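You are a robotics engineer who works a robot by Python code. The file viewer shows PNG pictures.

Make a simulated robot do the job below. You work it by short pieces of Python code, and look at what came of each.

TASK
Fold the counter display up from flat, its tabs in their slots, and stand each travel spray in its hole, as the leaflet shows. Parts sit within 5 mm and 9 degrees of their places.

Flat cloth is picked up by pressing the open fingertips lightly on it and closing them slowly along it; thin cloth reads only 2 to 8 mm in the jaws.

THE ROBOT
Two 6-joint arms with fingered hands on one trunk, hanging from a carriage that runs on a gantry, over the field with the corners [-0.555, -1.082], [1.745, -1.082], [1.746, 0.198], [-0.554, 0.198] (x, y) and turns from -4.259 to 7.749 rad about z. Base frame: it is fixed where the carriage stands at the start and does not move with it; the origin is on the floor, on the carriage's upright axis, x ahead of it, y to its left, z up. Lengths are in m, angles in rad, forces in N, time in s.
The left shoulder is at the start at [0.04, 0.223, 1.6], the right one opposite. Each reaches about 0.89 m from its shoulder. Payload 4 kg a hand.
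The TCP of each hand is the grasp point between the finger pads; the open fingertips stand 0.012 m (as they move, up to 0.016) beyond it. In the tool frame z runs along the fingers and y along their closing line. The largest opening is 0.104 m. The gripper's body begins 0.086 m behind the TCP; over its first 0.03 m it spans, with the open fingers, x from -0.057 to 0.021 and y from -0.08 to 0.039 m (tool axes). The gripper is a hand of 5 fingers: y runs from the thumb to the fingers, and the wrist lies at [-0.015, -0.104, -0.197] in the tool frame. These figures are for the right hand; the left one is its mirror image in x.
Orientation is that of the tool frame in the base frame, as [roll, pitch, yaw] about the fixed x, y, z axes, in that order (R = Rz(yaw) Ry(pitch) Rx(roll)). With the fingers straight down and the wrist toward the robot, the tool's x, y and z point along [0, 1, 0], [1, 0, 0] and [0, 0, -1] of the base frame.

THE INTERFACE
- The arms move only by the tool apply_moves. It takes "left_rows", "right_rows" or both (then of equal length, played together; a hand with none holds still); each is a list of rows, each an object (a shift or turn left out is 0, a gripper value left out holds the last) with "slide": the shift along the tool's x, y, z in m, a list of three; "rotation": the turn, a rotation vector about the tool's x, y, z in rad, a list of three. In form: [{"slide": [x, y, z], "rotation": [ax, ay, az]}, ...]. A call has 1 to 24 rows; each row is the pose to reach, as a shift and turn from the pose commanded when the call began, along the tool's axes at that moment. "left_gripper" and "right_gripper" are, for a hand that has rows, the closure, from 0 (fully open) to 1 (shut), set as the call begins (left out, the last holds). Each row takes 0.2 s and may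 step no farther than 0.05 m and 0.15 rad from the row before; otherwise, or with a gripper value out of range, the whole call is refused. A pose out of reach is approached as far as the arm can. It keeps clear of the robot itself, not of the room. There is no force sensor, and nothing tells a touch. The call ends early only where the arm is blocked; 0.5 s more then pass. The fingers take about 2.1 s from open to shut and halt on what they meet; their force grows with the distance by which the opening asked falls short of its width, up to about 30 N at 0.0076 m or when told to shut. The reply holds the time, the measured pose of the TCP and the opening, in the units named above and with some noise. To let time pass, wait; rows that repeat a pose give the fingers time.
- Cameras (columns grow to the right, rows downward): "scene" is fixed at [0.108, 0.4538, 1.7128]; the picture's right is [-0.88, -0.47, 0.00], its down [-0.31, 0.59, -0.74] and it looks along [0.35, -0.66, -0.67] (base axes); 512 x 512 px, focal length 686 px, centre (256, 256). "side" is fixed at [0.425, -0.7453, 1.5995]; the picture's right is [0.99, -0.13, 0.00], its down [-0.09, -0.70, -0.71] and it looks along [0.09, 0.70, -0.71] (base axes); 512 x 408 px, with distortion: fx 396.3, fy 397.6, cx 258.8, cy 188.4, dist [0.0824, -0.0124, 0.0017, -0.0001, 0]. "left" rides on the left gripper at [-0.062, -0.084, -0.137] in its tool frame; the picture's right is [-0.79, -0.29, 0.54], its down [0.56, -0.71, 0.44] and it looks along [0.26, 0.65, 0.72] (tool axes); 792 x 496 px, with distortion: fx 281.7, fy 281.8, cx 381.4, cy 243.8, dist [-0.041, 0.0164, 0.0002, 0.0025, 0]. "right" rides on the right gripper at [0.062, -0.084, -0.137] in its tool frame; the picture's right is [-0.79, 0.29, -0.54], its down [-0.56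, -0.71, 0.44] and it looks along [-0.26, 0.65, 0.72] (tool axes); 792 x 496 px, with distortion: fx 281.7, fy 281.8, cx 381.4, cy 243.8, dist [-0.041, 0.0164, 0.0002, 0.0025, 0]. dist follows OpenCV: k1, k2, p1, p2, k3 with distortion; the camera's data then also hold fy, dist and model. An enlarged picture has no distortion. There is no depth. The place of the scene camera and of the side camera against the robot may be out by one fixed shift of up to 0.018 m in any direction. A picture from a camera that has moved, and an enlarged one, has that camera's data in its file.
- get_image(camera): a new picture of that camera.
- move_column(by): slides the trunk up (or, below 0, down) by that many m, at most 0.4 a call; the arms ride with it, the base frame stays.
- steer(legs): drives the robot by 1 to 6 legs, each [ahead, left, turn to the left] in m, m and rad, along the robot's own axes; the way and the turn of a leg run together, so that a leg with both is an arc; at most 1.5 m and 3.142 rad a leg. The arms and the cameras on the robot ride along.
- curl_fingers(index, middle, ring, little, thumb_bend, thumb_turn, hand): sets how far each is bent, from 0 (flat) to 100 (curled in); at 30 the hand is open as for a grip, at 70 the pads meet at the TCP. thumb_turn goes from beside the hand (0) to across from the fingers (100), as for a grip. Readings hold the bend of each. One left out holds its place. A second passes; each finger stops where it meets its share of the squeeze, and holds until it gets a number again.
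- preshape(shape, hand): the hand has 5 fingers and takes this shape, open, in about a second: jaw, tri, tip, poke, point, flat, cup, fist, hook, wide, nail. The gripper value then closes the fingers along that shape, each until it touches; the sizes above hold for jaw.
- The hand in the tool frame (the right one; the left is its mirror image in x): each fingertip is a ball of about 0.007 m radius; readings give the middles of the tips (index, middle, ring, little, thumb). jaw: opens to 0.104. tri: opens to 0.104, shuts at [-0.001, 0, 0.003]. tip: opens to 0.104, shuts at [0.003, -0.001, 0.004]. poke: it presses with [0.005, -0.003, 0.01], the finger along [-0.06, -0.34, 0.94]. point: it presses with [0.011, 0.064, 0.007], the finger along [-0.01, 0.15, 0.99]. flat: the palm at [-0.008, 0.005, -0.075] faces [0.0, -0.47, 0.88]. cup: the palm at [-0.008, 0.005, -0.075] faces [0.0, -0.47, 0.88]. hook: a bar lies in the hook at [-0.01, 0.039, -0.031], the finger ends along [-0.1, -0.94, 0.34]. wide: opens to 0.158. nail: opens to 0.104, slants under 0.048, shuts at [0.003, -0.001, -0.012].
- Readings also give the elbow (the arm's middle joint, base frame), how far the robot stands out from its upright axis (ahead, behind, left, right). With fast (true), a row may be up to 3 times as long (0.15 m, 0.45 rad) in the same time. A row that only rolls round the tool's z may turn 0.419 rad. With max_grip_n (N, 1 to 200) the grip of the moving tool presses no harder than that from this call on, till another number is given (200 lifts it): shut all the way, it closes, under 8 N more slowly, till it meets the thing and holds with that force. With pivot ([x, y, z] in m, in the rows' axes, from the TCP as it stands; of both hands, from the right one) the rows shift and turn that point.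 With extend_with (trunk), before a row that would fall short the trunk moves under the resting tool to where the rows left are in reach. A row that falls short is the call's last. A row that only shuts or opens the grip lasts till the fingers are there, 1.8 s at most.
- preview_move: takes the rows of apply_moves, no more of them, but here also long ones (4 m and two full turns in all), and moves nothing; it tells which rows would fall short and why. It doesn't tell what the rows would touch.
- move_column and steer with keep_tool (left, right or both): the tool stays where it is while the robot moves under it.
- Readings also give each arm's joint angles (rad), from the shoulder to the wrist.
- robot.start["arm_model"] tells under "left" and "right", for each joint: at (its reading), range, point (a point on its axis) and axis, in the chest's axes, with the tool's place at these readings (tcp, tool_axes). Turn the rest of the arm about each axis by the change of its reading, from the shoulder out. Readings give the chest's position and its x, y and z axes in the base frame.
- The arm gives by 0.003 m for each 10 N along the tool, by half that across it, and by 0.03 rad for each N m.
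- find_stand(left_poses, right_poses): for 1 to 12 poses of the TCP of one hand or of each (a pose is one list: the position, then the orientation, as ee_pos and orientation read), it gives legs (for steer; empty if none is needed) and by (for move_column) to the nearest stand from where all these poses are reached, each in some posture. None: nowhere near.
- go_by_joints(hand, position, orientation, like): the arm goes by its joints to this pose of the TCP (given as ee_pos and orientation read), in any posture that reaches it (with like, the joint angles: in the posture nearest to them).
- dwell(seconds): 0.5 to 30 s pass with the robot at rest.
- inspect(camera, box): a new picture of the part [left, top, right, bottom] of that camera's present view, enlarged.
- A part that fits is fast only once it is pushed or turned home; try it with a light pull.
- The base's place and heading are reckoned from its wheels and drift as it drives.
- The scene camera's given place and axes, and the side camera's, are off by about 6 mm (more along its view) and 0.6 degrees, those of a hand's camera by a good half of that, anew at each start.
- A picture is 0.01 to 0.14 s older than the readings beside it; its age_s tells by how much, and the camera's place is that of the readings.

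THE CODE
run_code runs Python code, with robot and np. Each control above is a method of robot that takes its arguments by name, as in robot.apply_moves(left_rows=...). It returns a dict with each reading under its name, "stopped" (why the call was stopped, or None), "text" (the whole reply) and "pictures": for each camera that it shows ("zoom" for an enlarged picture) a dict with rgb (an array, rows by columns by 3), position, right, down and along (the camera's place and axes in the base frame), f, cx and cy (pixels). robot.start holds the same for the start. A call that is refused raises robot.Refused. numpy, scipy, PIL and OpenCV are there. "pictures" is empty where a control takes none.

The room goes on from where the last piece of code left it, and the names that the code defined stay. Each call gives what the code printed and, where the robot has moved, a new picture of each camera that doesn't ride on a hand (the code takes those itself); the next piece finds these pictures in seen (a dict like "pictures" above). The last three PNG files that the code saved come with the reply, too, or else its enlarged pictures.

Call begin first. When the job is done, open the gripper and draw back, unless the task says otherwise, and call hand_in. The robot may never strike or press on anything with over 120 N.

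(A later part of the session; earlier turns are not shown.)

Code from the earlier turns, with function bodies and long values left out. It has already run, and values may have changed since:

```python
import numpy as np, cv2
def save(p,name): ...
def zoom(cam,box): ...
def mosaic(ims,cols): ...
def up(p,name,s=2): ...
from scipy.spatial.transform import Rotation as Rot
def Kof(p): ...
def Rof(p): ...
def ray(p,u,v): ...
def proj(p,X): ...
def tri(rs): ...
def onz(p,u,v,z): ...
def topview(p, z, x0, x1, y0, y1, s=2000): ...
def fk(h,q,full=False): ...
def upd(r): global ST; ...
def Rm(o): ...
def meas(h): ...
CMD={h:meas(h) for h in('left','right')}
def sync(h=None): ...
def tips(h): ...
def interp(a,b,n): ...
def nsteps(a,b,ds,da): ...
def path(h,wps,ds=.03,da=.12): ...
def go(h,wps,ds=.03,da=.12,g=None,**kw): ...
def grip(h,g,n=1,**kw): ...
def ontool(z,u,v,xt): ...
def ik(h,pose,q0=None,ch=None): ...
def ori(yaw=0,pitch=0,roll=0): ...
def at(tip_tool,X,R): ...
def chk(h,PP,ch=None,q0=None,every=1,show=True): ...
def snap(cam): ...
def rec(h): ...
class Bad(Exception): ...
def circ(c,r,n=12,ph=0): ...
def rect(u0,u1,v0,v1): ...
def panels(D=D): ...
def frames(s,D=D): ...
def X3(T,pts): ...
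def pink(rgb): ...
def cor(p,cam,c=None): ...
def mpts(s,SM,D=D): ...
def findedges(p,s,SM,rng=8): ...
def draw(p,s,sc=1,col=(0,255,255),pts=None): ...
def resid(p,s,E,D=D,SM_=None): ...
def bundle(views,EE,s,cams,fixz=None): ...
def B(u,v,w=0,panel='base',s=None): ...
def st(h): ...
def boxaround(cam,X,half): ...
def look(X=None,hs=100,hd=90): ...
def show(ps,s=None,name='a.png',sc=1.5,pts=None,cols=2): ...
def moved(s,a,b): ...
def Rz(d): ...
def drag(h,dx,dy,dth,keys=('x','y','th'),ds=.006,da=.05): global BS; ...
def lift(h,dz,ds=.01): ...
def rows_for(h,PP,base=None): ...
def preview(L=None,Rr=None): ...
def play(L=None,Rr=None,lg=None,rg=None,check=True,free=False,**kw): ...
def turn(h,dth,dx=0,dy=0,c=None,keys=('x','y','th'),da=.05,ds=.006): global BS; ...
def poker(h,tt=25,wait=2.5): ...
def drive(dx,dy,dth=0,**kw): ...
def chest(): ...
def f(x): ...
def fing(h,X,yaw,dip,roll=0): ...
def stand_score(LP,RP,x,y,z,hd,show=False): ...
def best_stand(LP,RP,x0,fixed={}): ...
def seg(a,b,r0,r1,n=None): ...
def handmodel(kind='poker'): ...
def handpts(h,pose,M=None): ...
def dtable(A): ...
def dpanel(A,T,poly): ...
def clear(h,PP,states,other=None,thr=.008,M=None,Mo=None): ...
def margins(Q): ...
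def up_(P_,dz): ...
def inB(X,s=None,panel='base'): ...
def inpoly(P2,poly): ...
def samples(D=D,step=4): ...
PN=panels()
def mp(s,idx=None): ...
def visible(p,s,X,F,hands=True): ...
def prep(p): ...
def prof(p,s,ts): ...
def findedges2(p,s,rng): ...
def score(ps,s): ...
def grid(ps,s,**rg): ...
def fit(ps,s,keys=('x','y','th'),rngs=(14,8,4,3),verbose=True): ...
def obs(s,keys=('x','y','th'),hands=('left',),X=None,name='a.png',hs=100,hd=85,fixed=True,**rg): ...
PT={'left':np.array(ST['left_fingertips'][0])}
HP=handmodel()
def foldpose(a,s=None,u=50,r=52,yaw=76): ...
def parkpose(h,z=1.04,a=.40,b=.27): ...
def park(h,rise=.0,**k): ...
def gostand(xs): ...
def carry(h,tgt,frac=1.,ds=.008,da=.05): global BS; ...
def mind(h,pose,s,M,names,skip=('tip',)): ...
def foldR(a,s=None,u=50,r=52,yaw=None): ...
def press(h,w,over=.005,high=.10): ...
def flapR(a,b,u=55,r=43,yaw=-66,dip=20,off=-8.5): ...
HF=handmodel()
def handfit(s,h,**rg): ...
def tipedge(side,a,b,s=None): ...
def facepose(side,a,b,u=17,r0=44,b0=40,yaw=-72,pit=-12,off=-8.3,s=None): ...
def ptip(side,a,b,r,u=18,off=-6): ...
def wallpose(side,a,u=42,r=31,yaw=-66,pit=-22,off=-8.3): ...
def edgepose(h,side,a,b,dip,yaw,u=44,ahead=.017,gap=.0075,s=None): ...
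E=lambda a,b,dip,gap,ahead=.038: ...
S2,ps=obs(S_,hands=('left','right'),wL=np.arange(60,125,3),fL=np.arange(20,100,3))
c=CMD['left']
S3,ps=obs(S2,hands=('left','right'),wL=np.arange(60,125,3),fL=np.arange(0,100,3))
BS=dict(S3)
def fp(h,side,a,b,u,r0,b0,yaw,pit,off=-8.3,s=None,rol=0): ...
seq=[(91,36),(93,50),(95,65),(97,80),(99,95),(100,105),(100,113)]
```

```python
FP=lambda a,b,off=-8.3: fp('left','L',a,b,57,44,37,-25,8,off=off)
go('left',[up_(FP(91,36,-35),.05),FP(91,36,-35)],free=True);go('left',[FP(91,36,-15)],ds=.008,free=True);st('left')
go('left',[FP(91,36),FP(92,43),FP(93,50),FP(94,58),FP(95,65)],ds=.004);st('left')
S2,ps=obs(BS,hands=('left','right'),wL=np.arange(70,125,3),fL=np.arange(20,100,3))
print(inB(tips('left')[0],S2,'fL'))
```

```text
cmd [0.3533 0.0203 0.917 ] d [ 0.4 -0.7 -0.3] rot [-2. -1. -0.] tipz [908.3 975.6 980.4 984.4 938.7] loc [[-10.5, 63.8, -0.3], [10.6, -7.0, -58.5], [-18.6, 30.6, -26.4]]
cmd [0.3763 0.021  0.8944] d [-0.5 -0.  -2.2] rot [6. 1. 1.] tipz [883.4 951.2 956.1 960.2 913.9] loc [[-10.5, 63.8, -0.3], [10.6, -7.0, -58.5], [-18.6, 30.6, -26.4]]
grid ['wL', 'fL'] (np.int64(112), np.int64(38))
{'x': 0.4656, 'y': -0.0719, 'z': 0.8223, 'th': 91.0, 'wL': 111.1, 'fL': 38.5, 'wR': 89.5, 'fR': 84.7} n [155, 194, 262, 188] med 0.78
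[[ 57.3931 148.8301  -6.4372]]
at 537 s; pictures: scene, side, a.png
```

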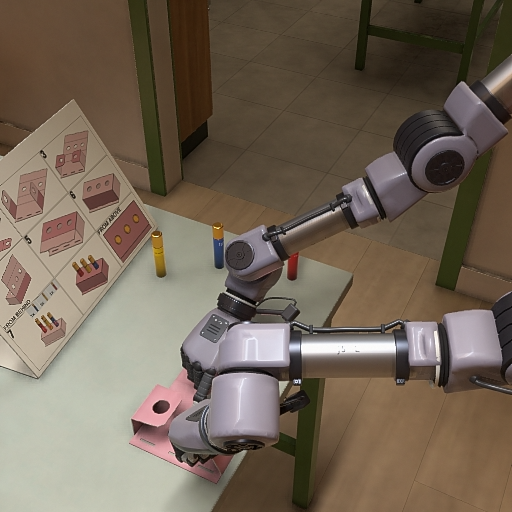

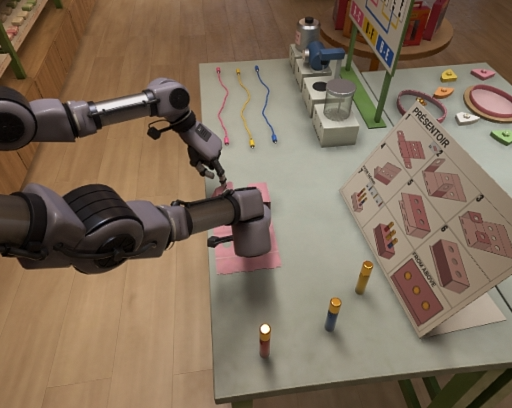

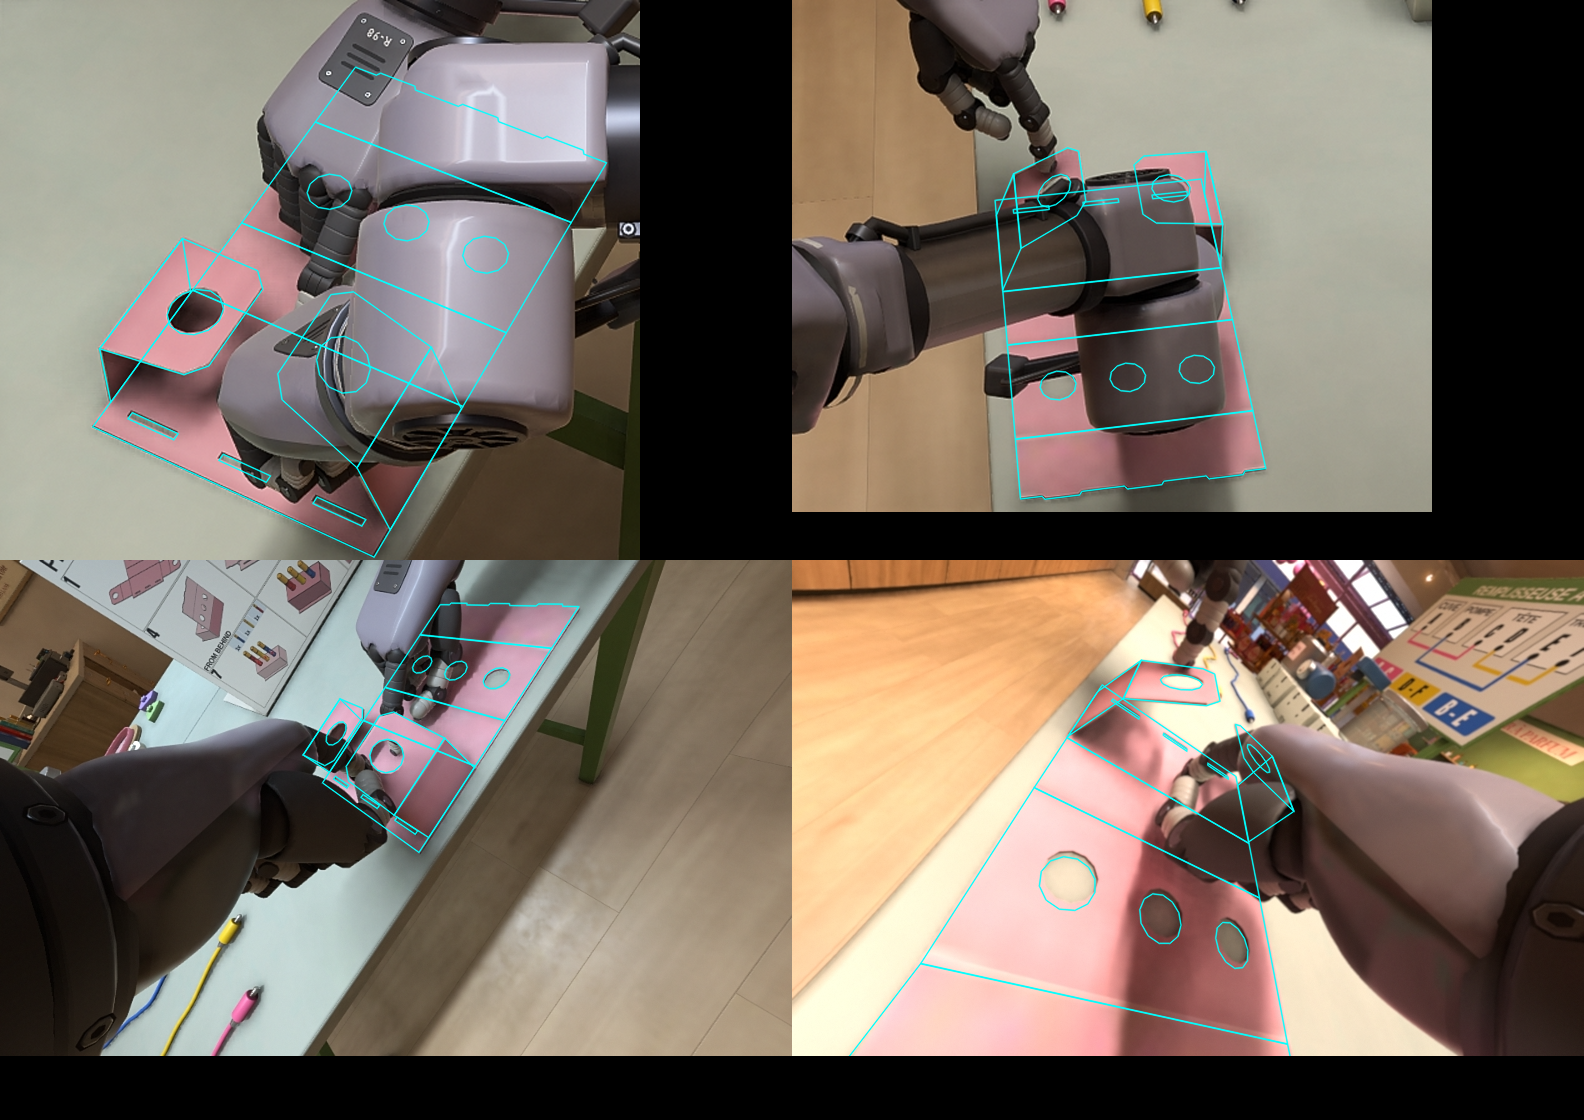

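```python
c=CMD['left']
go('left',[(c[0]+[-.02,0,.02],c[1]),(c[0]+[-.035,0,.04],c[1])],ds=.008)
go('left',[(c[0]+[-.07,.02,.13],c[1])],free=True)
upd(robot.preshape(shape='flat',hand='left'));upd(robot.dwell(seconds=2));st('left')
S3,ps=obs(BS,hands=('left','right'),wL=np.arange(70,125,3),fL=np.arange(10,100,3))
BS=dict(S3)
seq=[(92,36,19),(90,50,19),(90,62,20),(92,75,22),(95,88,26),(98,100,32),(100,112,40)]
for ah in (.012,.018,.024):
  for yaw,u in ((-12,37),(-12,28),(-20,30)):
    PP=[edgepose('left','L',a,b,d,yaw,u=u,ahead=ah,gap=.007) for a,b,d in seq]
    print(ah,yaw,u,end=' ');clear('left',PP,[dict(BS,wL=a,fL=b) for a,b,d in seq],other=meas('right'),M=HF,Mo=HP,thr=.008)
    print('   ',preview([up_(PP[0],.06)]+PP,None)[:60])
```

```text
cmd [0.3063 0.0413 1.0242] d [ 0.2  0.3 -0.5] rot [4. 1. 0.] tipz [1034.4 1026.8 1034.2 1049.3 1061.8] loc [[-14.9, 95.8, -24.6], [10.6, 105.7, -18.3], [-41.1, 55.6, -46.7]]
grid ['wL', 'fL'] (np.int64(94), np.int64(34))
{'x': 0.4658, 'y': -0.0722, 'z': 0.8223, 'th': 91.0, 'wL': 93.0, 'fL': 35.8, 'wR': 89.5, 'fR': 84.7} n [209, 211, 292, 214] med 0.47
0.012 -12 37 left clear: {'curled/fL': (3.0, 2), 'tip/fL': (2.3, 6), 'index/fL': (-1.1, 6), 'thumb/wL': (-9.2, 6), 'thumb/fL': (-8.2, 5), 'curled/table': (1.0, 6), 'curled/base': (-0.3, 6), 'tip/table': (6.6, 6), 'tip/base': (5.3, 6), 'index/wL': (7.0, 6)}
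    every row is in reach
left fingertips at the last pose, as n
0.012 -12 28 left clear: {'curled/fL': (3.0, 2), 'tip/fL': (2.3, 6), 'index/fL': (-1.1, 6), 'thumb/wL': (-9.2, 6), 'thumb/fL': (-8.2, 5), 'curled/table': (1.0, 6), 'curled/base': (-0.3, 6), 'tip/table': (6.6, 6), 'tip/base': (5.3, 6), 'tip/otherhand': (7.7, 6), 'index/wL': (7.0, 6)}
    every row is in reach
left fingertips at the last pose, as n
0.012 -20 30 left clear: {'curled/fL': (4.3, 1), 'tip/fL': (1.9, 6), 'index/fL': (-1.1, 6), 'curled/fR': (4.2, 4), 'thumb/wL': (-9.2, 5), 'thumb/fL': (-8.4, 5), 'curled/table': (1.0, 6), 'curled/base': (-0.3, 6), 'tip/table': (6.6, 6), 'tip/base': (5.3, 6)}
    every row is in reach
left fingertips at the last pose, as n
0.018 -12 37 left clear: {'curled/fL': (2.9, 2), 'tip/fL': (7.0, 0), 'index/fL': (-1.1, 6), 'curled/fR': (4.0, 3), 'thumb/wL': (-9.6, 6), 'thumb/fL': (-9.4, 4), 'curled/table': (-2.9, 6), 'curled/base': (-4.2, 6), 'tip/table': (2.8, 6), 'tip/base': (1.5, 6), 'index/wL': (6.6, 6)}
    every row is in reach
left fingertips at the last pose, as n
0.018 -12 28 left clear: {'curled/fL': (2.9, 2), 'tip/fL': (7.0, 0), 'index/fL': (-1.1, 6), 'curled/fR': (4.0, 3), 'thumb/wL': (-9.6, 6), 'thumb/fL': (-9.4, 4), 'tip/otherhand': (2.5, 6), 'curled/table': (-2.9, 6), 'curled/base': (-4.2, 6), 'tip/table': (2.8, 6), 'tip/base': (1.5, 6), 'index/wL': (6.6, 6)}
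    every row is in reach
left fingertips at the last pose, as n
0.018 -20 30 left clear: {'curled/fL': (4.1, 1), 'tip/fL': (6.4, 0), 'index/fL': (-1.2, 6), 'curled/fR': (2.0, 3), 'thumb/wL': (-9.6, 5), 'thumb/fL': (-9.1, 4), 'tip/otherhand': (2.7, 6), 'curled/table': (-2.9, 6), 'curled/base': (-4.2, 6), 'tip/table': (2.8, 6), 'tip/base': (1.5, 6), 'index/wL': (7.7, 6)}
    every row is in reach
left fingertips at the last pose, as n
0.024 -12 37 left clear: {'curled/fL': (2.8, 2), 'index/fL': (-1.2, 6), 'thumb/fL': (-9.2, 4), 'curled/fR': (-1.8, 3), 'thumb/wL': (-10.0, 6), 'palm/fL': (7.4, 6), 'curled/table': (-6.7, 6), 'curled/base': (-7.0, 6), 'tip/table': (-1.1, 6), 'tip/base': (-2.4, 6), 'tip/otherhand': (6.2, 6), 'index/table': (7.9, 6), 'index/base': (6.6, 6), 'index/wL': (6.3, 6)}
    every row is in reach
left fingertips at the last pose, as n
0.024 -12 28 left clear: {'curled/fL': (2.8, 2), 'index/fL': (-1.2, 6), 'thumb/fL': (-9.2, 4), 'curled/fR': (-1.8, 3), 'thumb/wL': (-9.8, 6), 'tip/otherhand': (-1.9, 6), 'palm/fL': (7.4, 6), 'curled/table': (-6.7, 6), 'curled/base': (-7.0, 6), 'tip/table': (-1.1, 6), 'tip/base': (-2.4, 6), 'index/table': (7.9, 6), 'index/base': (6.6, 6), 'index/wL': (6.3, 6)}
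    every row is in reach
left fingertips at the last pose, as n
0.024 -20 30 left clear: {'curled/fL': (3.9, 1), 'index/fL': (-1.2, 6), 'thumb/fL': (-9.2, 4), 'curled/fR': (-3.6, 3), 'thumb/wL': (-10.0, 4), 'tip/otherhand': (-2.1, 6), 'palm/fL': (7.7, 6), 'curled/table': (-6.7, 6), 'curled/base': (-7.0, 6), 'tip/table': (-1.1, 6), 'tip/base': (-2.4, 6), 'index/table': (7.9, 6), 'index/base': (6.6, 6), 'index/wL': (7.4, 6)}
    every row is in reach
left fingertips at the last pose, as n
at 543 s; pictures: scene, side, a.png
```

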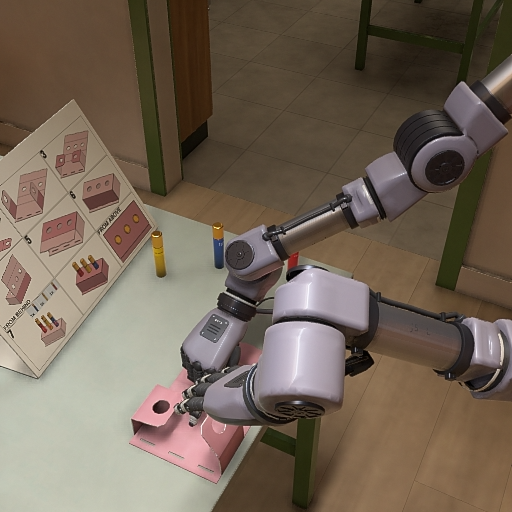

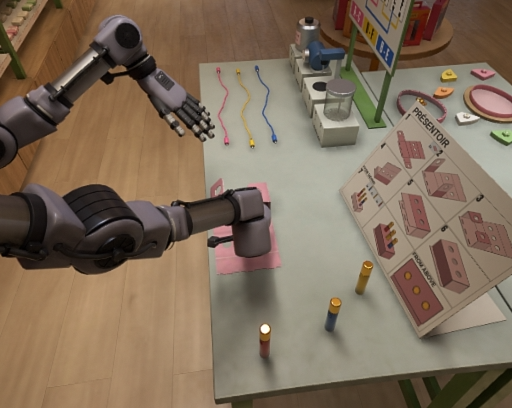

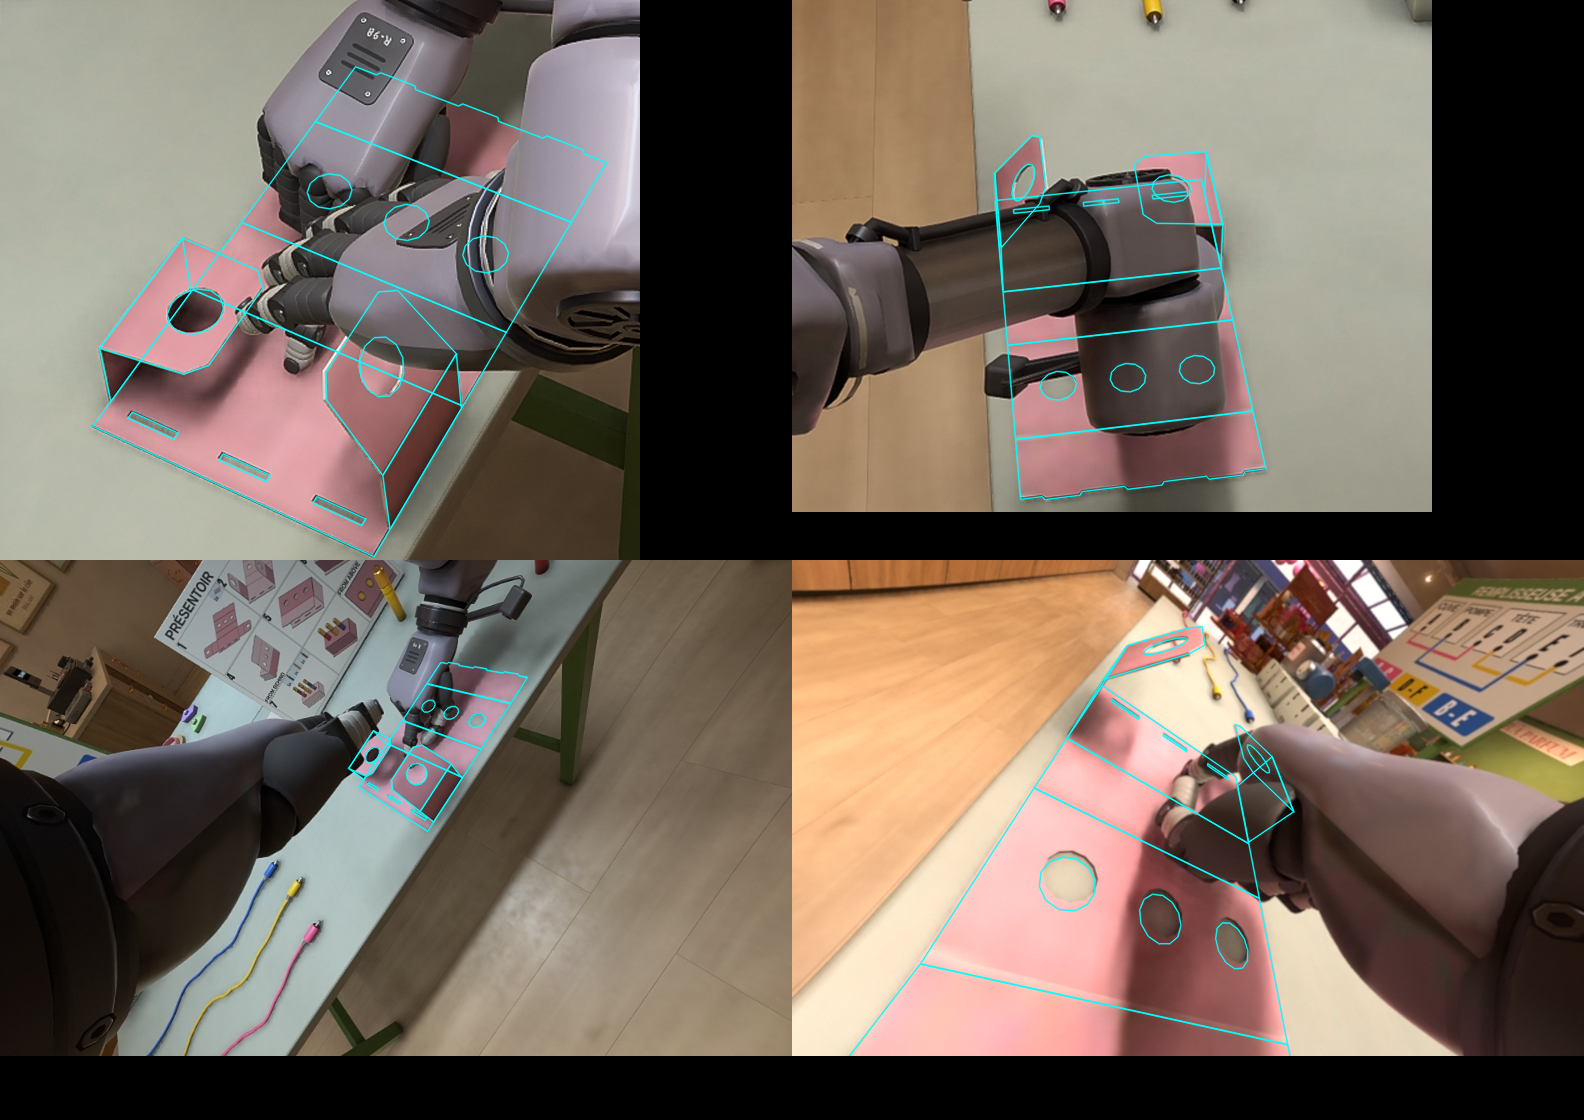

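```python
print({k:v.shape for k,v in handpts('left',CMD['left'],HF).items()})
def ep(a,b,dip,yaw,u,ahead,gap,roll=0):
    s=dict(BS,wL=a,fL=b);C=B(u,170,-.75,'fL',s);Rf=Rot.from_euler('ZY',[yaw,dip],degrees=True).as_matrix()
    return fing('left',C+Rf@np.array([ahead,0,gap]),yaw,dip,roll)
def dd(pose,s,keys=('thumb','palm')):
    H=handpts('left',pose,HF);F=frames(s);Pn=panels()
    return [round(min(dpanel(H[k],F[n],Pn[n][0]) for n in('wL','fL'))*1000) for k in keys]
seq=[(92,36),(90,50),(90,62),(92,75),(95,88),(98,100)]
for dip in (15,25,35,45):
  for roll in (0,-15,15):
    print(dip,roll,[dd(ep(a,b,dip,-12,37,.012,.007,roll),dict(BS,wL=a,fL=b),('thumb','curled')) for a,b in seq])
```

```text
{'palm': (68, 4), 'wrist': (8, 4), 'cam': (9, 4), 'curled': (55, 4), 'tip': (2, 4), 'index': (16, 4), 'thumb': (25, 4)}
15 0 [[23, 3], [19, 3], [13, 2], [-1, 2], [-8, 2], [-8, -1]]
15 -15 [[26, -4], [23, -4], [18, -4], [8, -4], [-6, -4], [-8, -7]]
15 15 [[20, 9], [15, 9], [6, 9], [-7, 9], [-9, 9], [-9, 5]]
25 0 [[25, 4], [22, 4], [17, 4], [7, 3], [-6, 3], [-8, 3]]
25 -15 [[27, -3], [25, -3], [21, -3], [15, -3], [1, -3], [-9, -3]]
25 15 [[23, 10], [19, 10], [13, 10], [1, 10], [-9, 10], [-9, 10]]
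35 0 [[26, 5], [24, 5], [20, 5], [14, 4], [1, 4], [-9, 4]]
35 -15 [[27, -2], [26, -2], [24, -2], [19, -2], [8, -2], [-5, -2]]
35 15 [[25, 11], [22, 11], [17, 11], [9, 11], [-5, 10], [-9, 10]]
45 0 [[27, 5], [26, 6], [23, 5], [18, 5], [9, 5], [-5, 5]]
45 -15 [[27, -1], [27, -1], [25, -1], [21, -1], [15, -1], [3, -1]]
45 15 [[27, 12], [25, 12], [21, 11], [14, 11], [3, 11], [-9, 11]]
at 543 s; pictures: none, as the robot has not moved
```

```python
EP=lambda a,b,dip,gap=.0075: ep(a,b,dip,-12,35,.014,gap,-7)
SEQ=[(93,36,22),(92,44,23),(91,52,25),(91,62,28),(92,70,32),(93,78,36),(94,86,40),(96,95,44)]
PP=[EP(*q) for q in SEQ]
for q,p in zip(SEQ,PP): print(q,end=' ');clear('left',[p],[dict(BS,wL=q[0],fL=q[1])],other=meas('right'),M=HF,Mo=HP,thr=.008)
print(preview([up_(PP[0],.06)]+PP,None)[:60])
go('left',[EP(93,36,22,.07),EP(93,36,22,.03)],free=True);go('left',[EP(93,36,22,.014)],ds=.008,free=True);st('left')
go('left',PP[:4],ds=.003);st('left')
S2,ps=obs(BS,hands=('left','right'),wL=np.arange(70,125,3),fL=np.arange(20,100,3))
```

```text
(93, 36, 22) left clear: {'curled/fL': (0.9, 0), 'tip/fL': (4.1, 0), 'index/fL': (-0.4, 0)}
(92, 44, 23) left clear: {'curled/fL': (0.9, 0), 'tip/fL': (4.2, 0), 'index/fL': (-0.4, 0)}
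(91, 52, 25) left clear: {'curled/fL': (1.0, 0), 'tip/fL': (4.2, 0), 'index/fL': (-0.5, 0)}
(91, 62, 28) left clear: {'curled/fL': (1.2, 0), 'tip/fL': (4.3, 0), 'index/fL': (-0.6, 0)}
(92, 70, 32) left clear: {'curled/fL': (1.5, 0), 'tip/fL': (4.4, 0), 'index/fL': (-0.6, 0)}
(93, 78, 36) left clear: {'curled/fL': (1.7, 0), 'tip/fL': (4.4, 0), 'index/fL': (-0.7, 0)}
(94, 86, 40) left clear: {'curled/fL': (2.0, 0), 'tip/fL': (4.5, 0), 'index/fL': (-0.8, 0)}
(96, 95, 44) left clear: {'curled/fL': (2.2, 0), 'tip/fL': (4.4, 0), 'index/fL': (-0.8, 0), 'thumb/wL': (4.2, 0), 'thumb/fL': (2.9, 0)}
every row is in reach
left fingertips at the last pose, as n
left hand would fall short: row 6 (row 6: the arm would meet the robot's body; short by 0.015 m and 0.052 rad; another posture of the arm reaches the last pose; with extend_with the robot looks for a place from which the rows are in reach)
left fingertips at the last pose, as now bent (base frame): [[0.448, -0.043, 0.927], [0.463, -0.021, 0.923], [0.457, 0.005, 0.922], [0.437, 0.033, 0.924], [0.399, -0.061, 0.939]]
Traceback (most recent call last):
  File "code98", line 6, in <module>
    go('left',[EP(93,36,22,.07),EP(93,36,22,.03)],free=True);go('left',[EP(93,36,22,.014)],ds=.008,free=True);st('left')
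    ~~^^^^^^^^^^^^^^^^^^^^^^^^^^^^^^^^^^^^^^^^^^^^^^^^^^^^^^
  File "code8", line 45, in go
    return play(L=PP,lg=g,**kw) if h=='left' else play(Rr=PP,rg=g,**kw)
           ~~~~^^^^^^^^^^^^^^^^
  File "code22", line 6, in play
    if not t.startswith('every row is in reach'): print(t[:600]);raise Bad('preview')
                                                                 ^^^^^^^^^^^^^^^^^^^^
Bad: preview
at 543 s; pictures: scene, side
```

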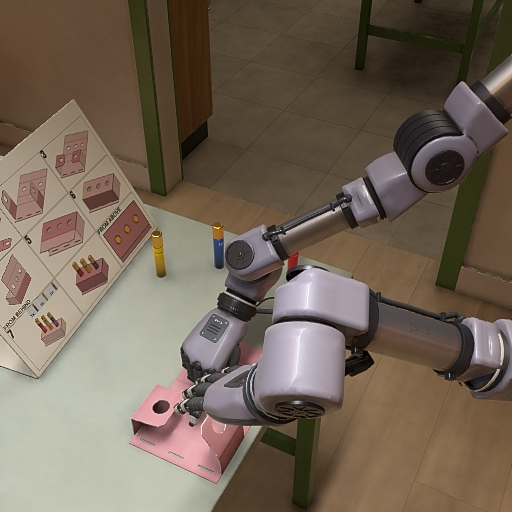

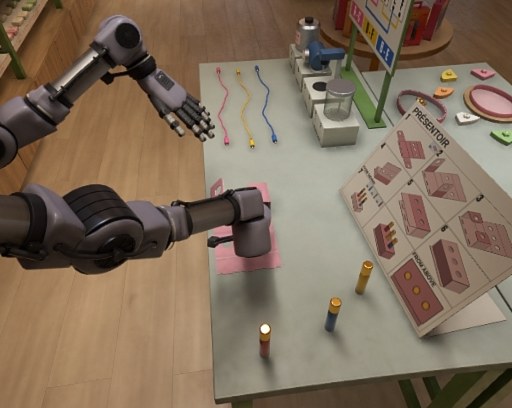

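```python
for yaw,rl in ((-16,-7),(-20,-7),(-16,-4),(-20,-4),(-24,-7)):
    EP=lambda a,b,dip,gap=.0075: ep(a,b,dip,yaw,35,.014,gap,rl)
    PP=[EP(*q) for q in SEQ]
    W=path('left',[EP(93,36,22,.07),EP(93,36,22,.03),EP(93,36,22,.014)]+PP,.03,.12)
    print(yaw,rl,len(W),preview(W,None)[:130]);clear('left',PP,[dict(BS,wL=q[0],fL=q[1]) for q in SEQ],other=meas('right'),M=HF,Mo=HP,thr=.008)
```

```text
-16 -7 17 every row is in reach
left fingertips at the last pose, as now bent (base frame): [[0.46, -0.042, 0.85], [0.474, -0.02, 0.842], [0
left clear: {'curled/fL': (1.8, 0), 'tip/fL': (3.9, 0), 'index/fL': (-0.9, 7), 'curled/fR': (8.0, 5), 'thumb/wL': (4.2, 7), 'thumb/fL': (3.0, 7)}
-20 -7 17 every row is in reach
left fingertips at the last pose, as now bent (base frame): [[0.46, -0.043, 0.85], [0.475, -0.022, 0.842], [
left clear: {'curled/fL': (2.2, 0), 'tip/fL': (3.7, 0), 'index/fL': (-0.9, 7), 'curled/fR': (7.0, 5), 'thumb/wL': (4.3, 7), 'thumb/fL': (2.8, 7)}
-16 -4 17 every row is in reach
left fingertips at the last pose, as now bent (base frame): [[0.46, -0.042, 0.85], [0.475, -0.02, 0.843], [0
left clear: {'curled/fL': (3.1, 0), 'tip/fL': (3.9, 0), 'index/fL': (-0.9, 7), 'curled/fR': (6.9, 5), 'thumb/wL': (2.8, 7), 'thumb/fL': (1.5, 7)}
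-20 -4 17 every row is in reach
left fingertips at the last pose, as now bent (base frame): [[0.46, -0.043, 0.85], [0.476, -0.022, 0.843], [
left clear: {'curled/fL': (3.5, 0), 'tip/fL': (3.7, 0), 'index/fL': (-0.9, 7), 'curled/fR': (5.7, 5), 'thumb/wL': (2.8, 7), 'thumb/fL': (1.4, 7)}
-24 -7 17 every row is in reach
left fingertips at the last pose, as now bent (base frame): [[0.459, -0.044, 0.85], [0.476, -0.024, 0.842], 
left clear: {'curled/fL': (2.9, 0), 'tip/fL': (3.4, 0), 'index/fL': (-1.0, 7), 'curled/fR': (4.4, 5), 'thumb/wL': (4.1, 7), 'thumb/fL': (2.7, 7)}
at 543 s; pictures: scene, side
```

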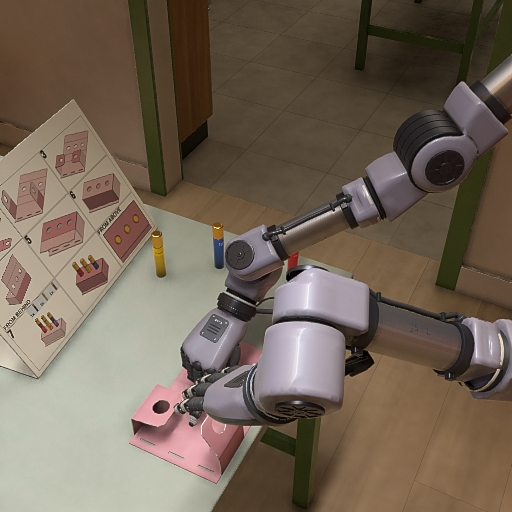

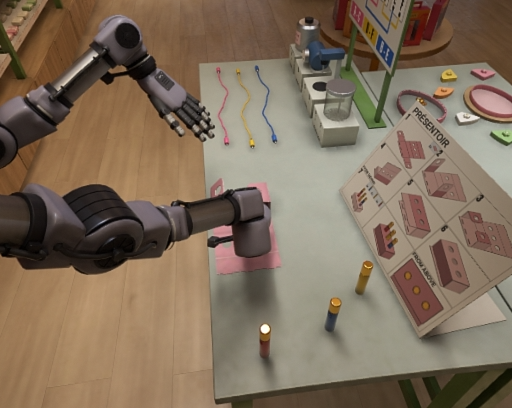

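```python
EP=lambda a,b,dip,gap=.0075: ep(a,b,dip,-18,35,.014,gap,-8)
PP=[EP(*q) for q in SEQ]
go('left',[EP(93,36,22,.07),EP(93,36,22,.03)],free=True);go('left',[EP(93,36,22,.014)],ds=.008,free=True);st('left')
go('left',PP[:4],ds=.003);st('left')
S2,ps=obs(BS,hands=('left','right'),wL=np.arange(70,125,3),fL=np.arange(20,100,3))
```

```text
cmd [ 0.3643 -0.0144  0.8579] d [ 0.6 -0.1  0.3] rot [-1.  0.  1.] tipz [913.9 907.8 907.6 908.4 926. ] loc [[-14.9, 95.8, -24.6], [10.6, 105.7, -18.3], [-39.5, 56.7, -47.4]]
cmd [ 0.3691 -0.0118  0.8424] d [-1.4  0.  -0.9] rot [-1. -4.  3.] tipz [888.8 881.5 882.5 886.  904.8] loc [[-14.8, 95.8, -24.9], [10.6, 105.7, -18.3], [-39.5, 56.7, -47.4]]
grid ['wL', 'fL'] (np.int64(91), np.int64(56))
{'x': 0.4658, 'y': -0.072, 'z': 0.8223, 'th': 91.0, 'wL': 91.6, 'fL': 54.4, 'wR': 89.5, 'fR': 84.7} n [215, 187, 216, 206] med 0.69
at 549 s; pictures: scene, side, a.png
```

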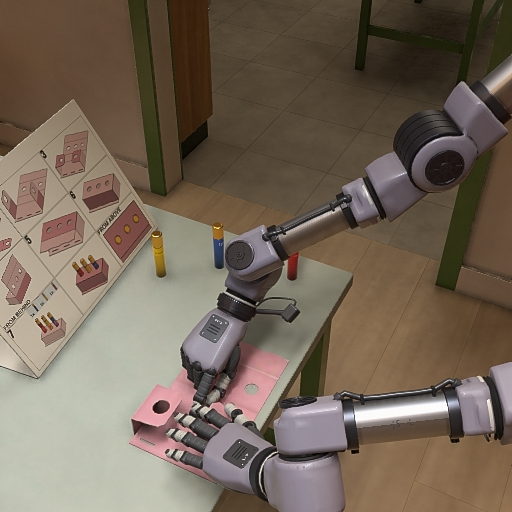

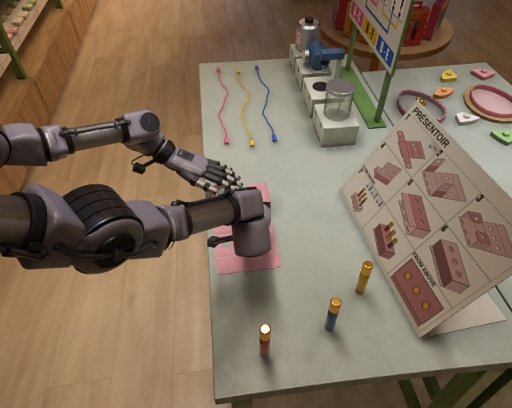

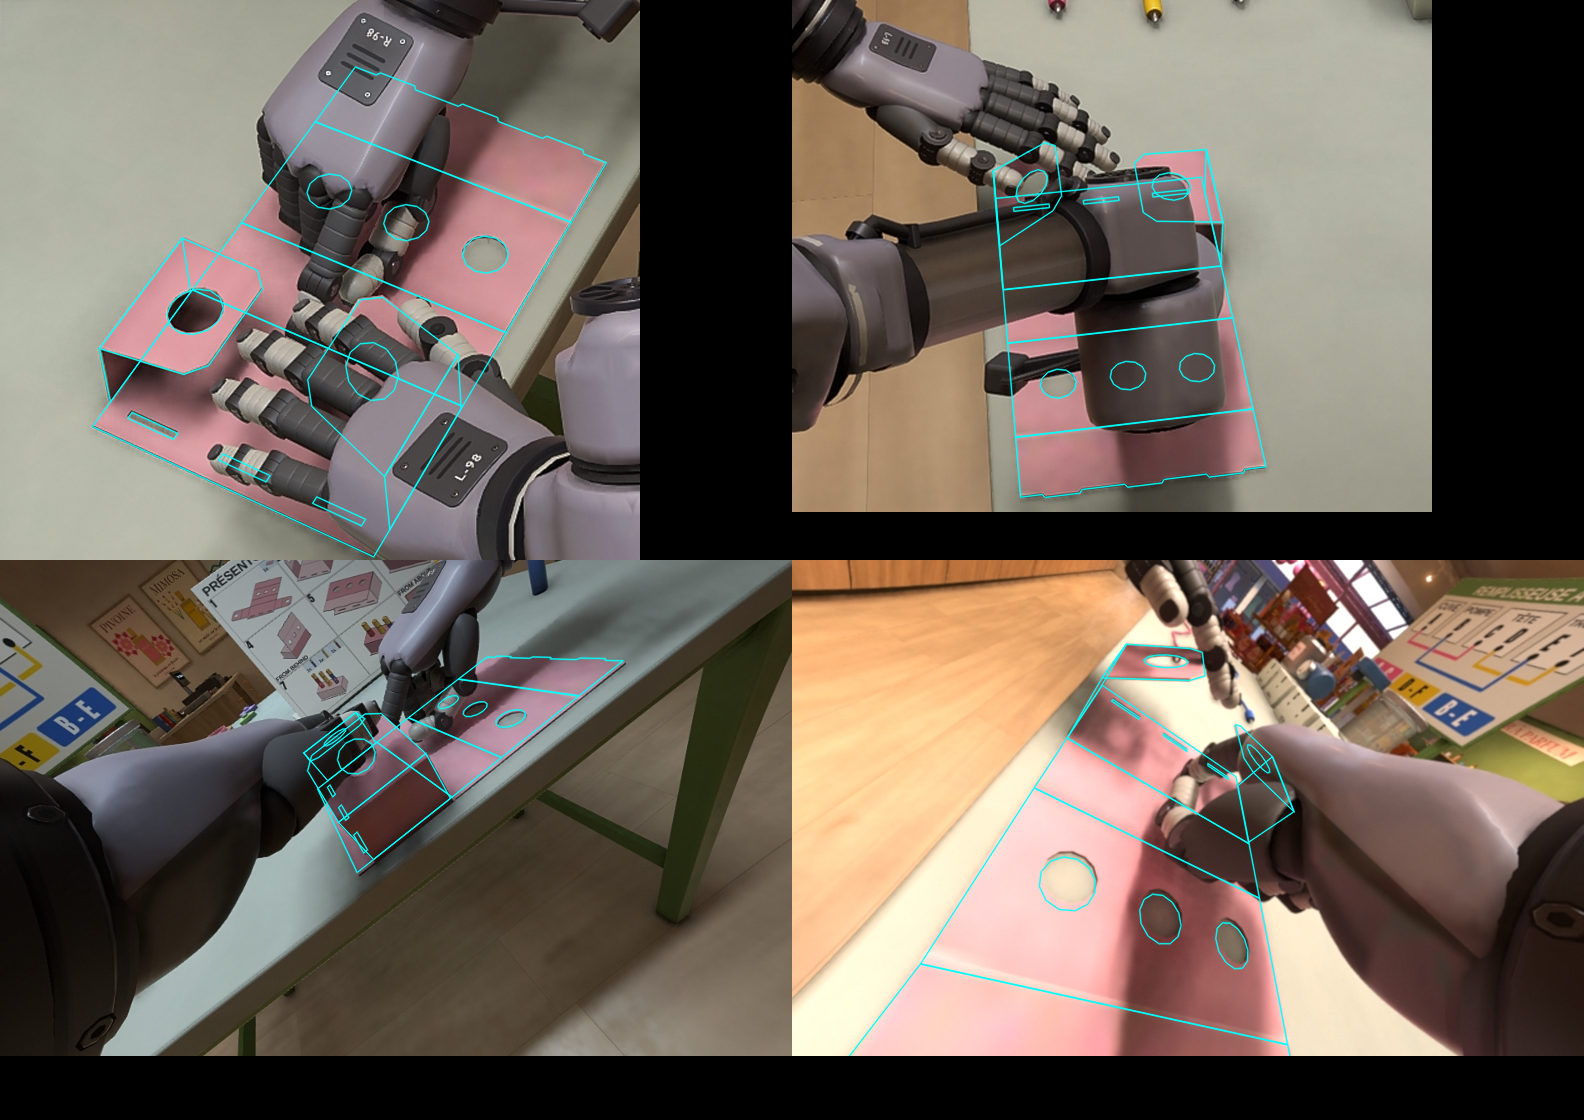

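```python
go('left',PP[4:],ds=.003);st('left')
S2,ps=obs(S2,hands=('left','right'),wL=np.arange(70,125,3),fL=np.arange(50,110,3))
```

```text
cmd [ 0.3684 -0.0085  0.8303] d [ 0.5 -0.4 -1. ] rot [-2. -0.  1.] tipz [846.7 840.4 844.5 855.2 877.2] loc [[-14.9, 94.0, -21.3], [10.6, 105.7, -18.3], [-39.5, 56.7, -47.4]]
grid ['wL', 'fL'] (np.int64(91), np.int64(95))
{'x': 0.4656, 'y': -0.072, 'z': 0.8223, 'th': 90.9, 'wL': 91.5, 'fL': 94.0, 'wR': 89.5, 'fR': 84.7} n [156, 163, 256, 213] med 0.78
at 550 s; pictures: scene, side, a.png
```

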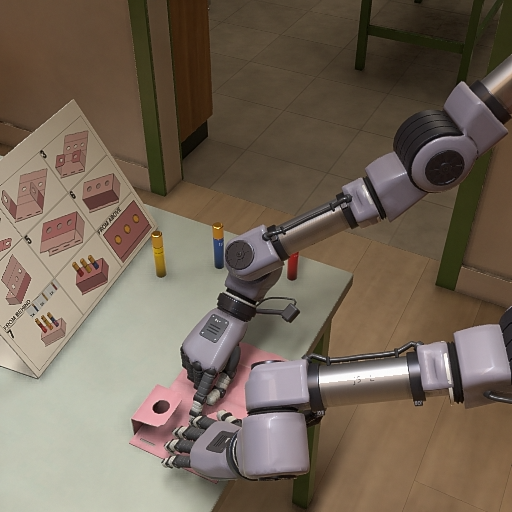

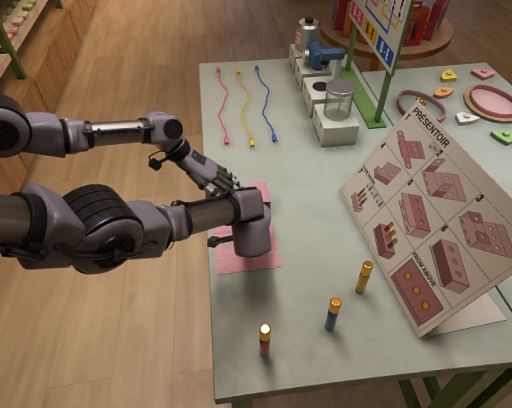

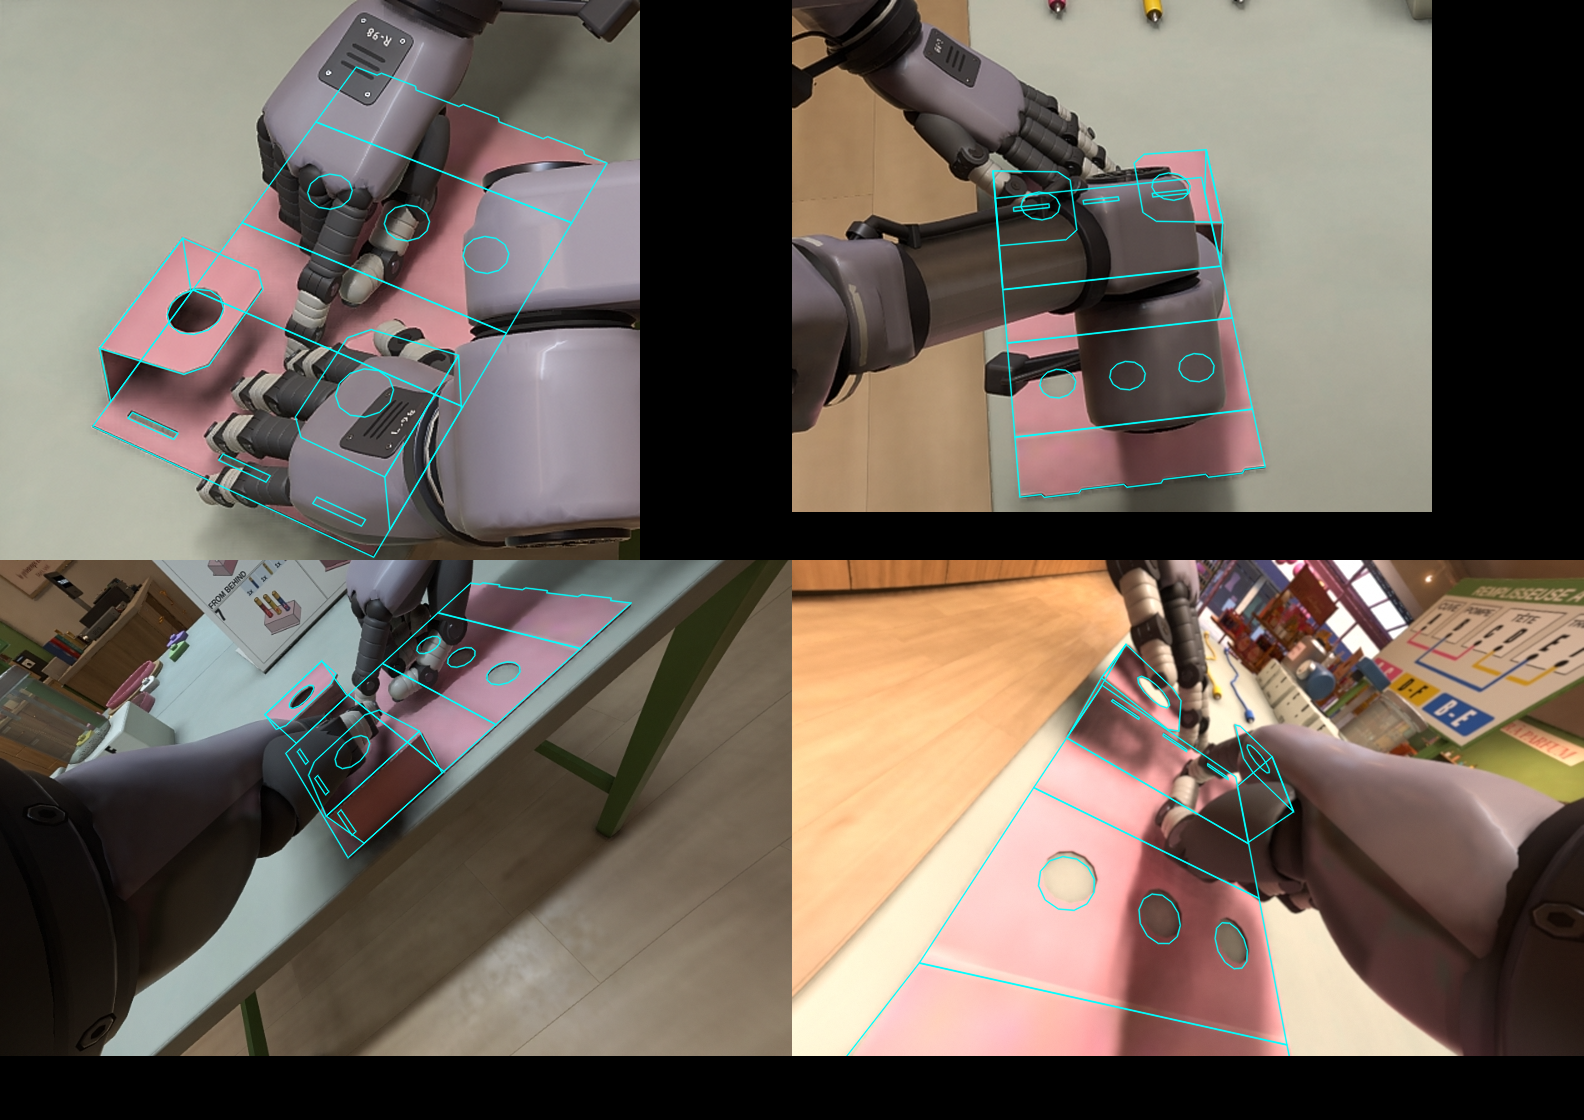

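```python
c=CMD['left'];go('left',[(c[0]+[0,0,-.005],c[1])],ds=.0025);upd(robot.dwell(seconds=9));st('left')
c=CMD['left']
go('left',[(c[0]+[0,0,.025],c[1]),(c[0]+[-.005,0,.06],c[1])],ds=.006)
go('left',[(c[0]+[-.06,.04,.18],c[1])],free=True)
upd(robot.preshape(shape='point',hand='left'));upd(robot.dwell(seconds=2));st('left')
S3,ps=obs(S2,hands=('left','right'),wL=np.arange(70,125,3),fL=np.arange(50,110,3))
```

```text
cmd [ 0.3684 -0.0085  0.8253] d [-1.3 -0.2 -0.8] rot [ 1.  0. -2.] tipz [843.2 835.6 839.7 850.5 872.2] loc [[-14.5, 95.5, -22.9], [10.6, 105.7, -18.3], [-39.5, 56.7, -47.4]]
cmd [0.3079 0.0315 1.0051] d [-0.5  0.1 -0.6] rot [ 0.  0. -2.] tipz [1001.4 1060.6 1065.2 1067.5 1031.4] loc [[-10.3, 62.9, 0.5], [11.0, -7.4, -57.1], [-17.6, 31.3, -27.1]]
grid ['wL', 'fL'] (np.int64(91), np.int64(77))
{'x': 0.4656, 'y': -0.0723, 'z': 0.8223, 'th': 90.9, 'wL': 90.9, 'fL': 77.1, 'wR': 89.5, 'fR': 84.7} n [208, 192, 295, 241] med 0.77
at 568 s; pictures: scene, side, a.png
```

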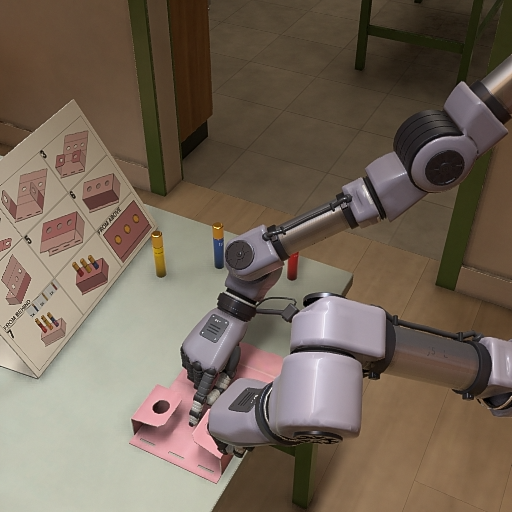

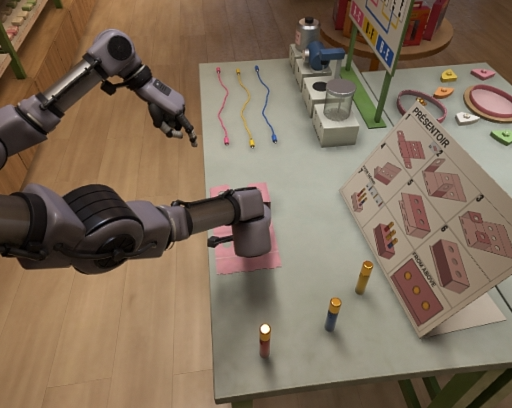

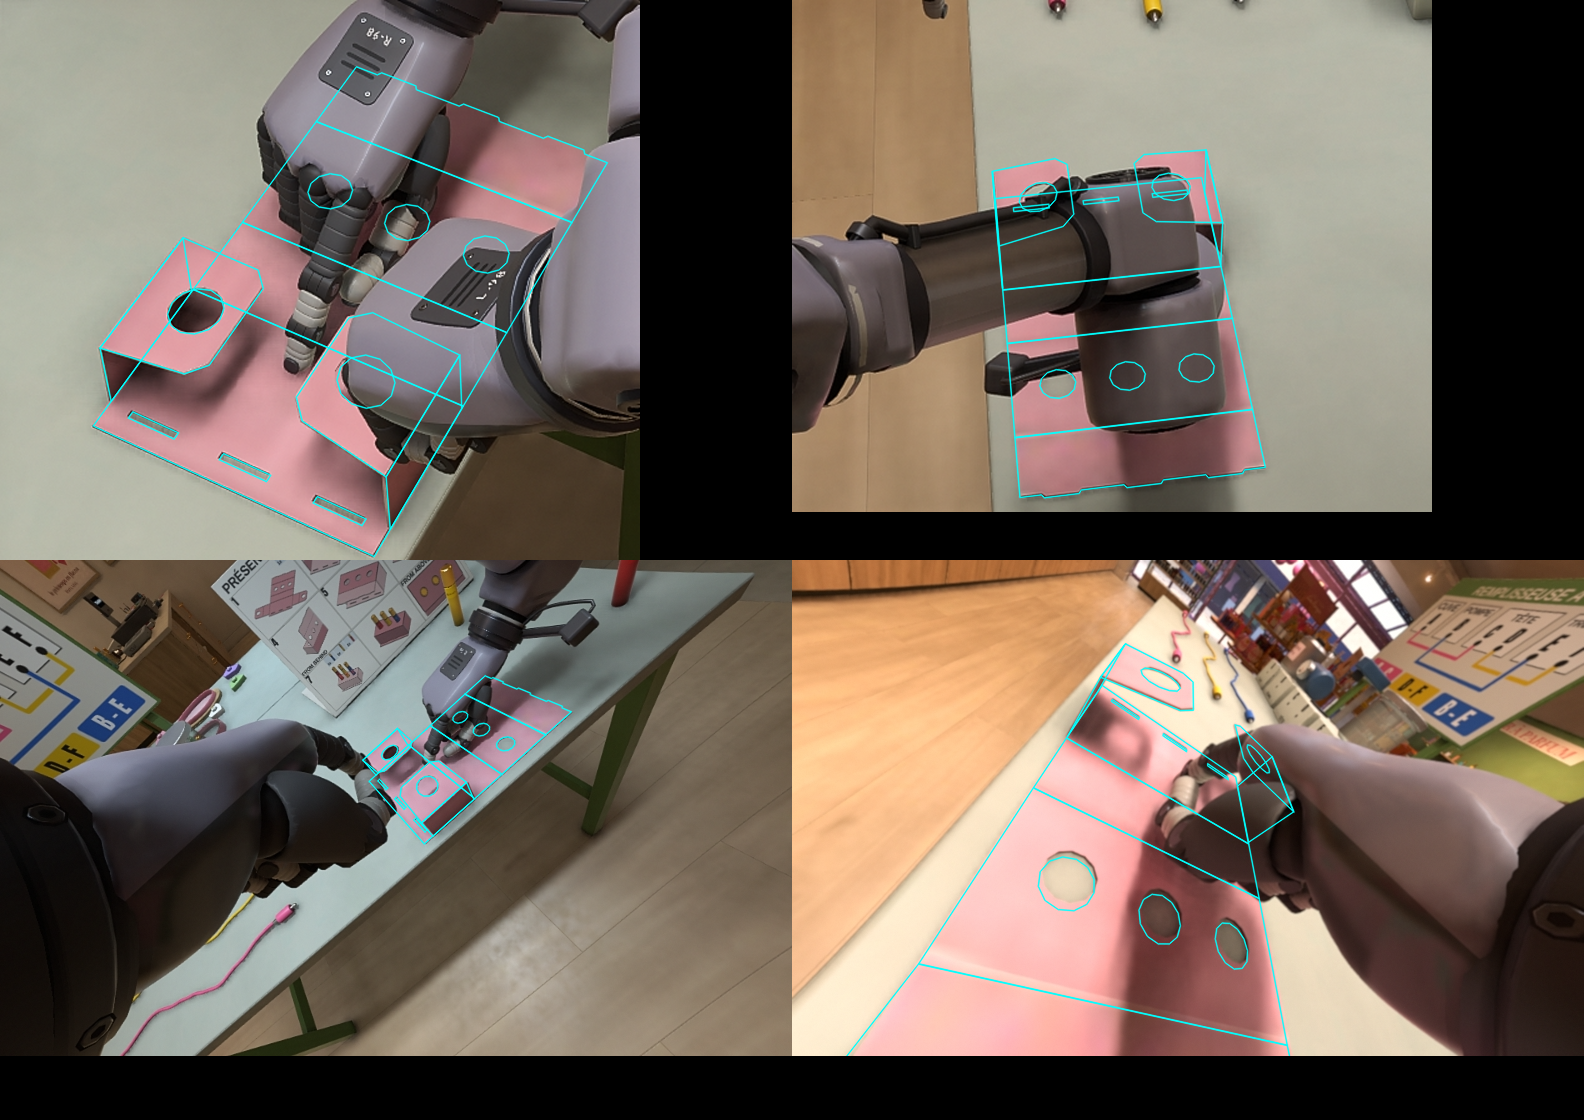

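```python
BS=dict(S3)
FP=lambda a,b,off=-8.3: fp('left','L',a,b,56,44,78,-25,8,off=off)
seq=[(91,77),(92,86),(93,95),(94,104),(95,112)]
PP=[FP(a,b) for a,b in seq]
clear('left',PP,[dict(BS,wL=a,fL=b) for a,b in seq],other=meas('right'),M=HP,Mo=HP,thr=.01)
go('left',[FP(91,77,-60),FP(91,77,-35)],free=True);go('left',[FP(91,77,-15)],ds=.008,free=True);st('left')
go('left',PP,ds=.004);st('left')
S2,ps=obs(BS,hands=('left','right'),wL=np.arange(70,125,3),fL=np.arange(70,130,3))
print(inB(tips('left')[0],S2,'fL'))
```

```text
left clear: {'tip/fL': (-0.7, 0), 'thumb/fL': (9.7, 4)}
cmd [0.3778 0.0194 0.8971] d [-1.  -0.4  0.5] rot [ 1.  0. -0.] tipz [888.3 955.2 961.5 965.4 920. ] loc [[-10.3, 62.9, 0.5], [11.0, -7.4, -57.1], [-17.6, 31.3, -27.1]]
cmd [0.3802 0.0196 0.8625] d [ 2.5 -0.3  1.6] rot [-0. -0.  2.] tipz [854.9 921.7 928.  931.9 886.6] loc [[-10.3, 62.9, 0.5], [11.0, -7.4, -57.1], [-17.6, 31.3, -27.1]]
grid ['wL', 'fL'] (np.int64(100), np.int64(103))
{'x': 0.4655, 'y': -0.0718, 'z': 0.8223, 'th': 90.8, 'wL': 98.3, 'fL': 104.9, 'wR': 89.5, 'fR': 84.7} n [138, 186, 240, 210] med 0.9
[[ 56.0405 156.996   -6.632 ]]
at 573 s; pictures: scene, side, a.png
```

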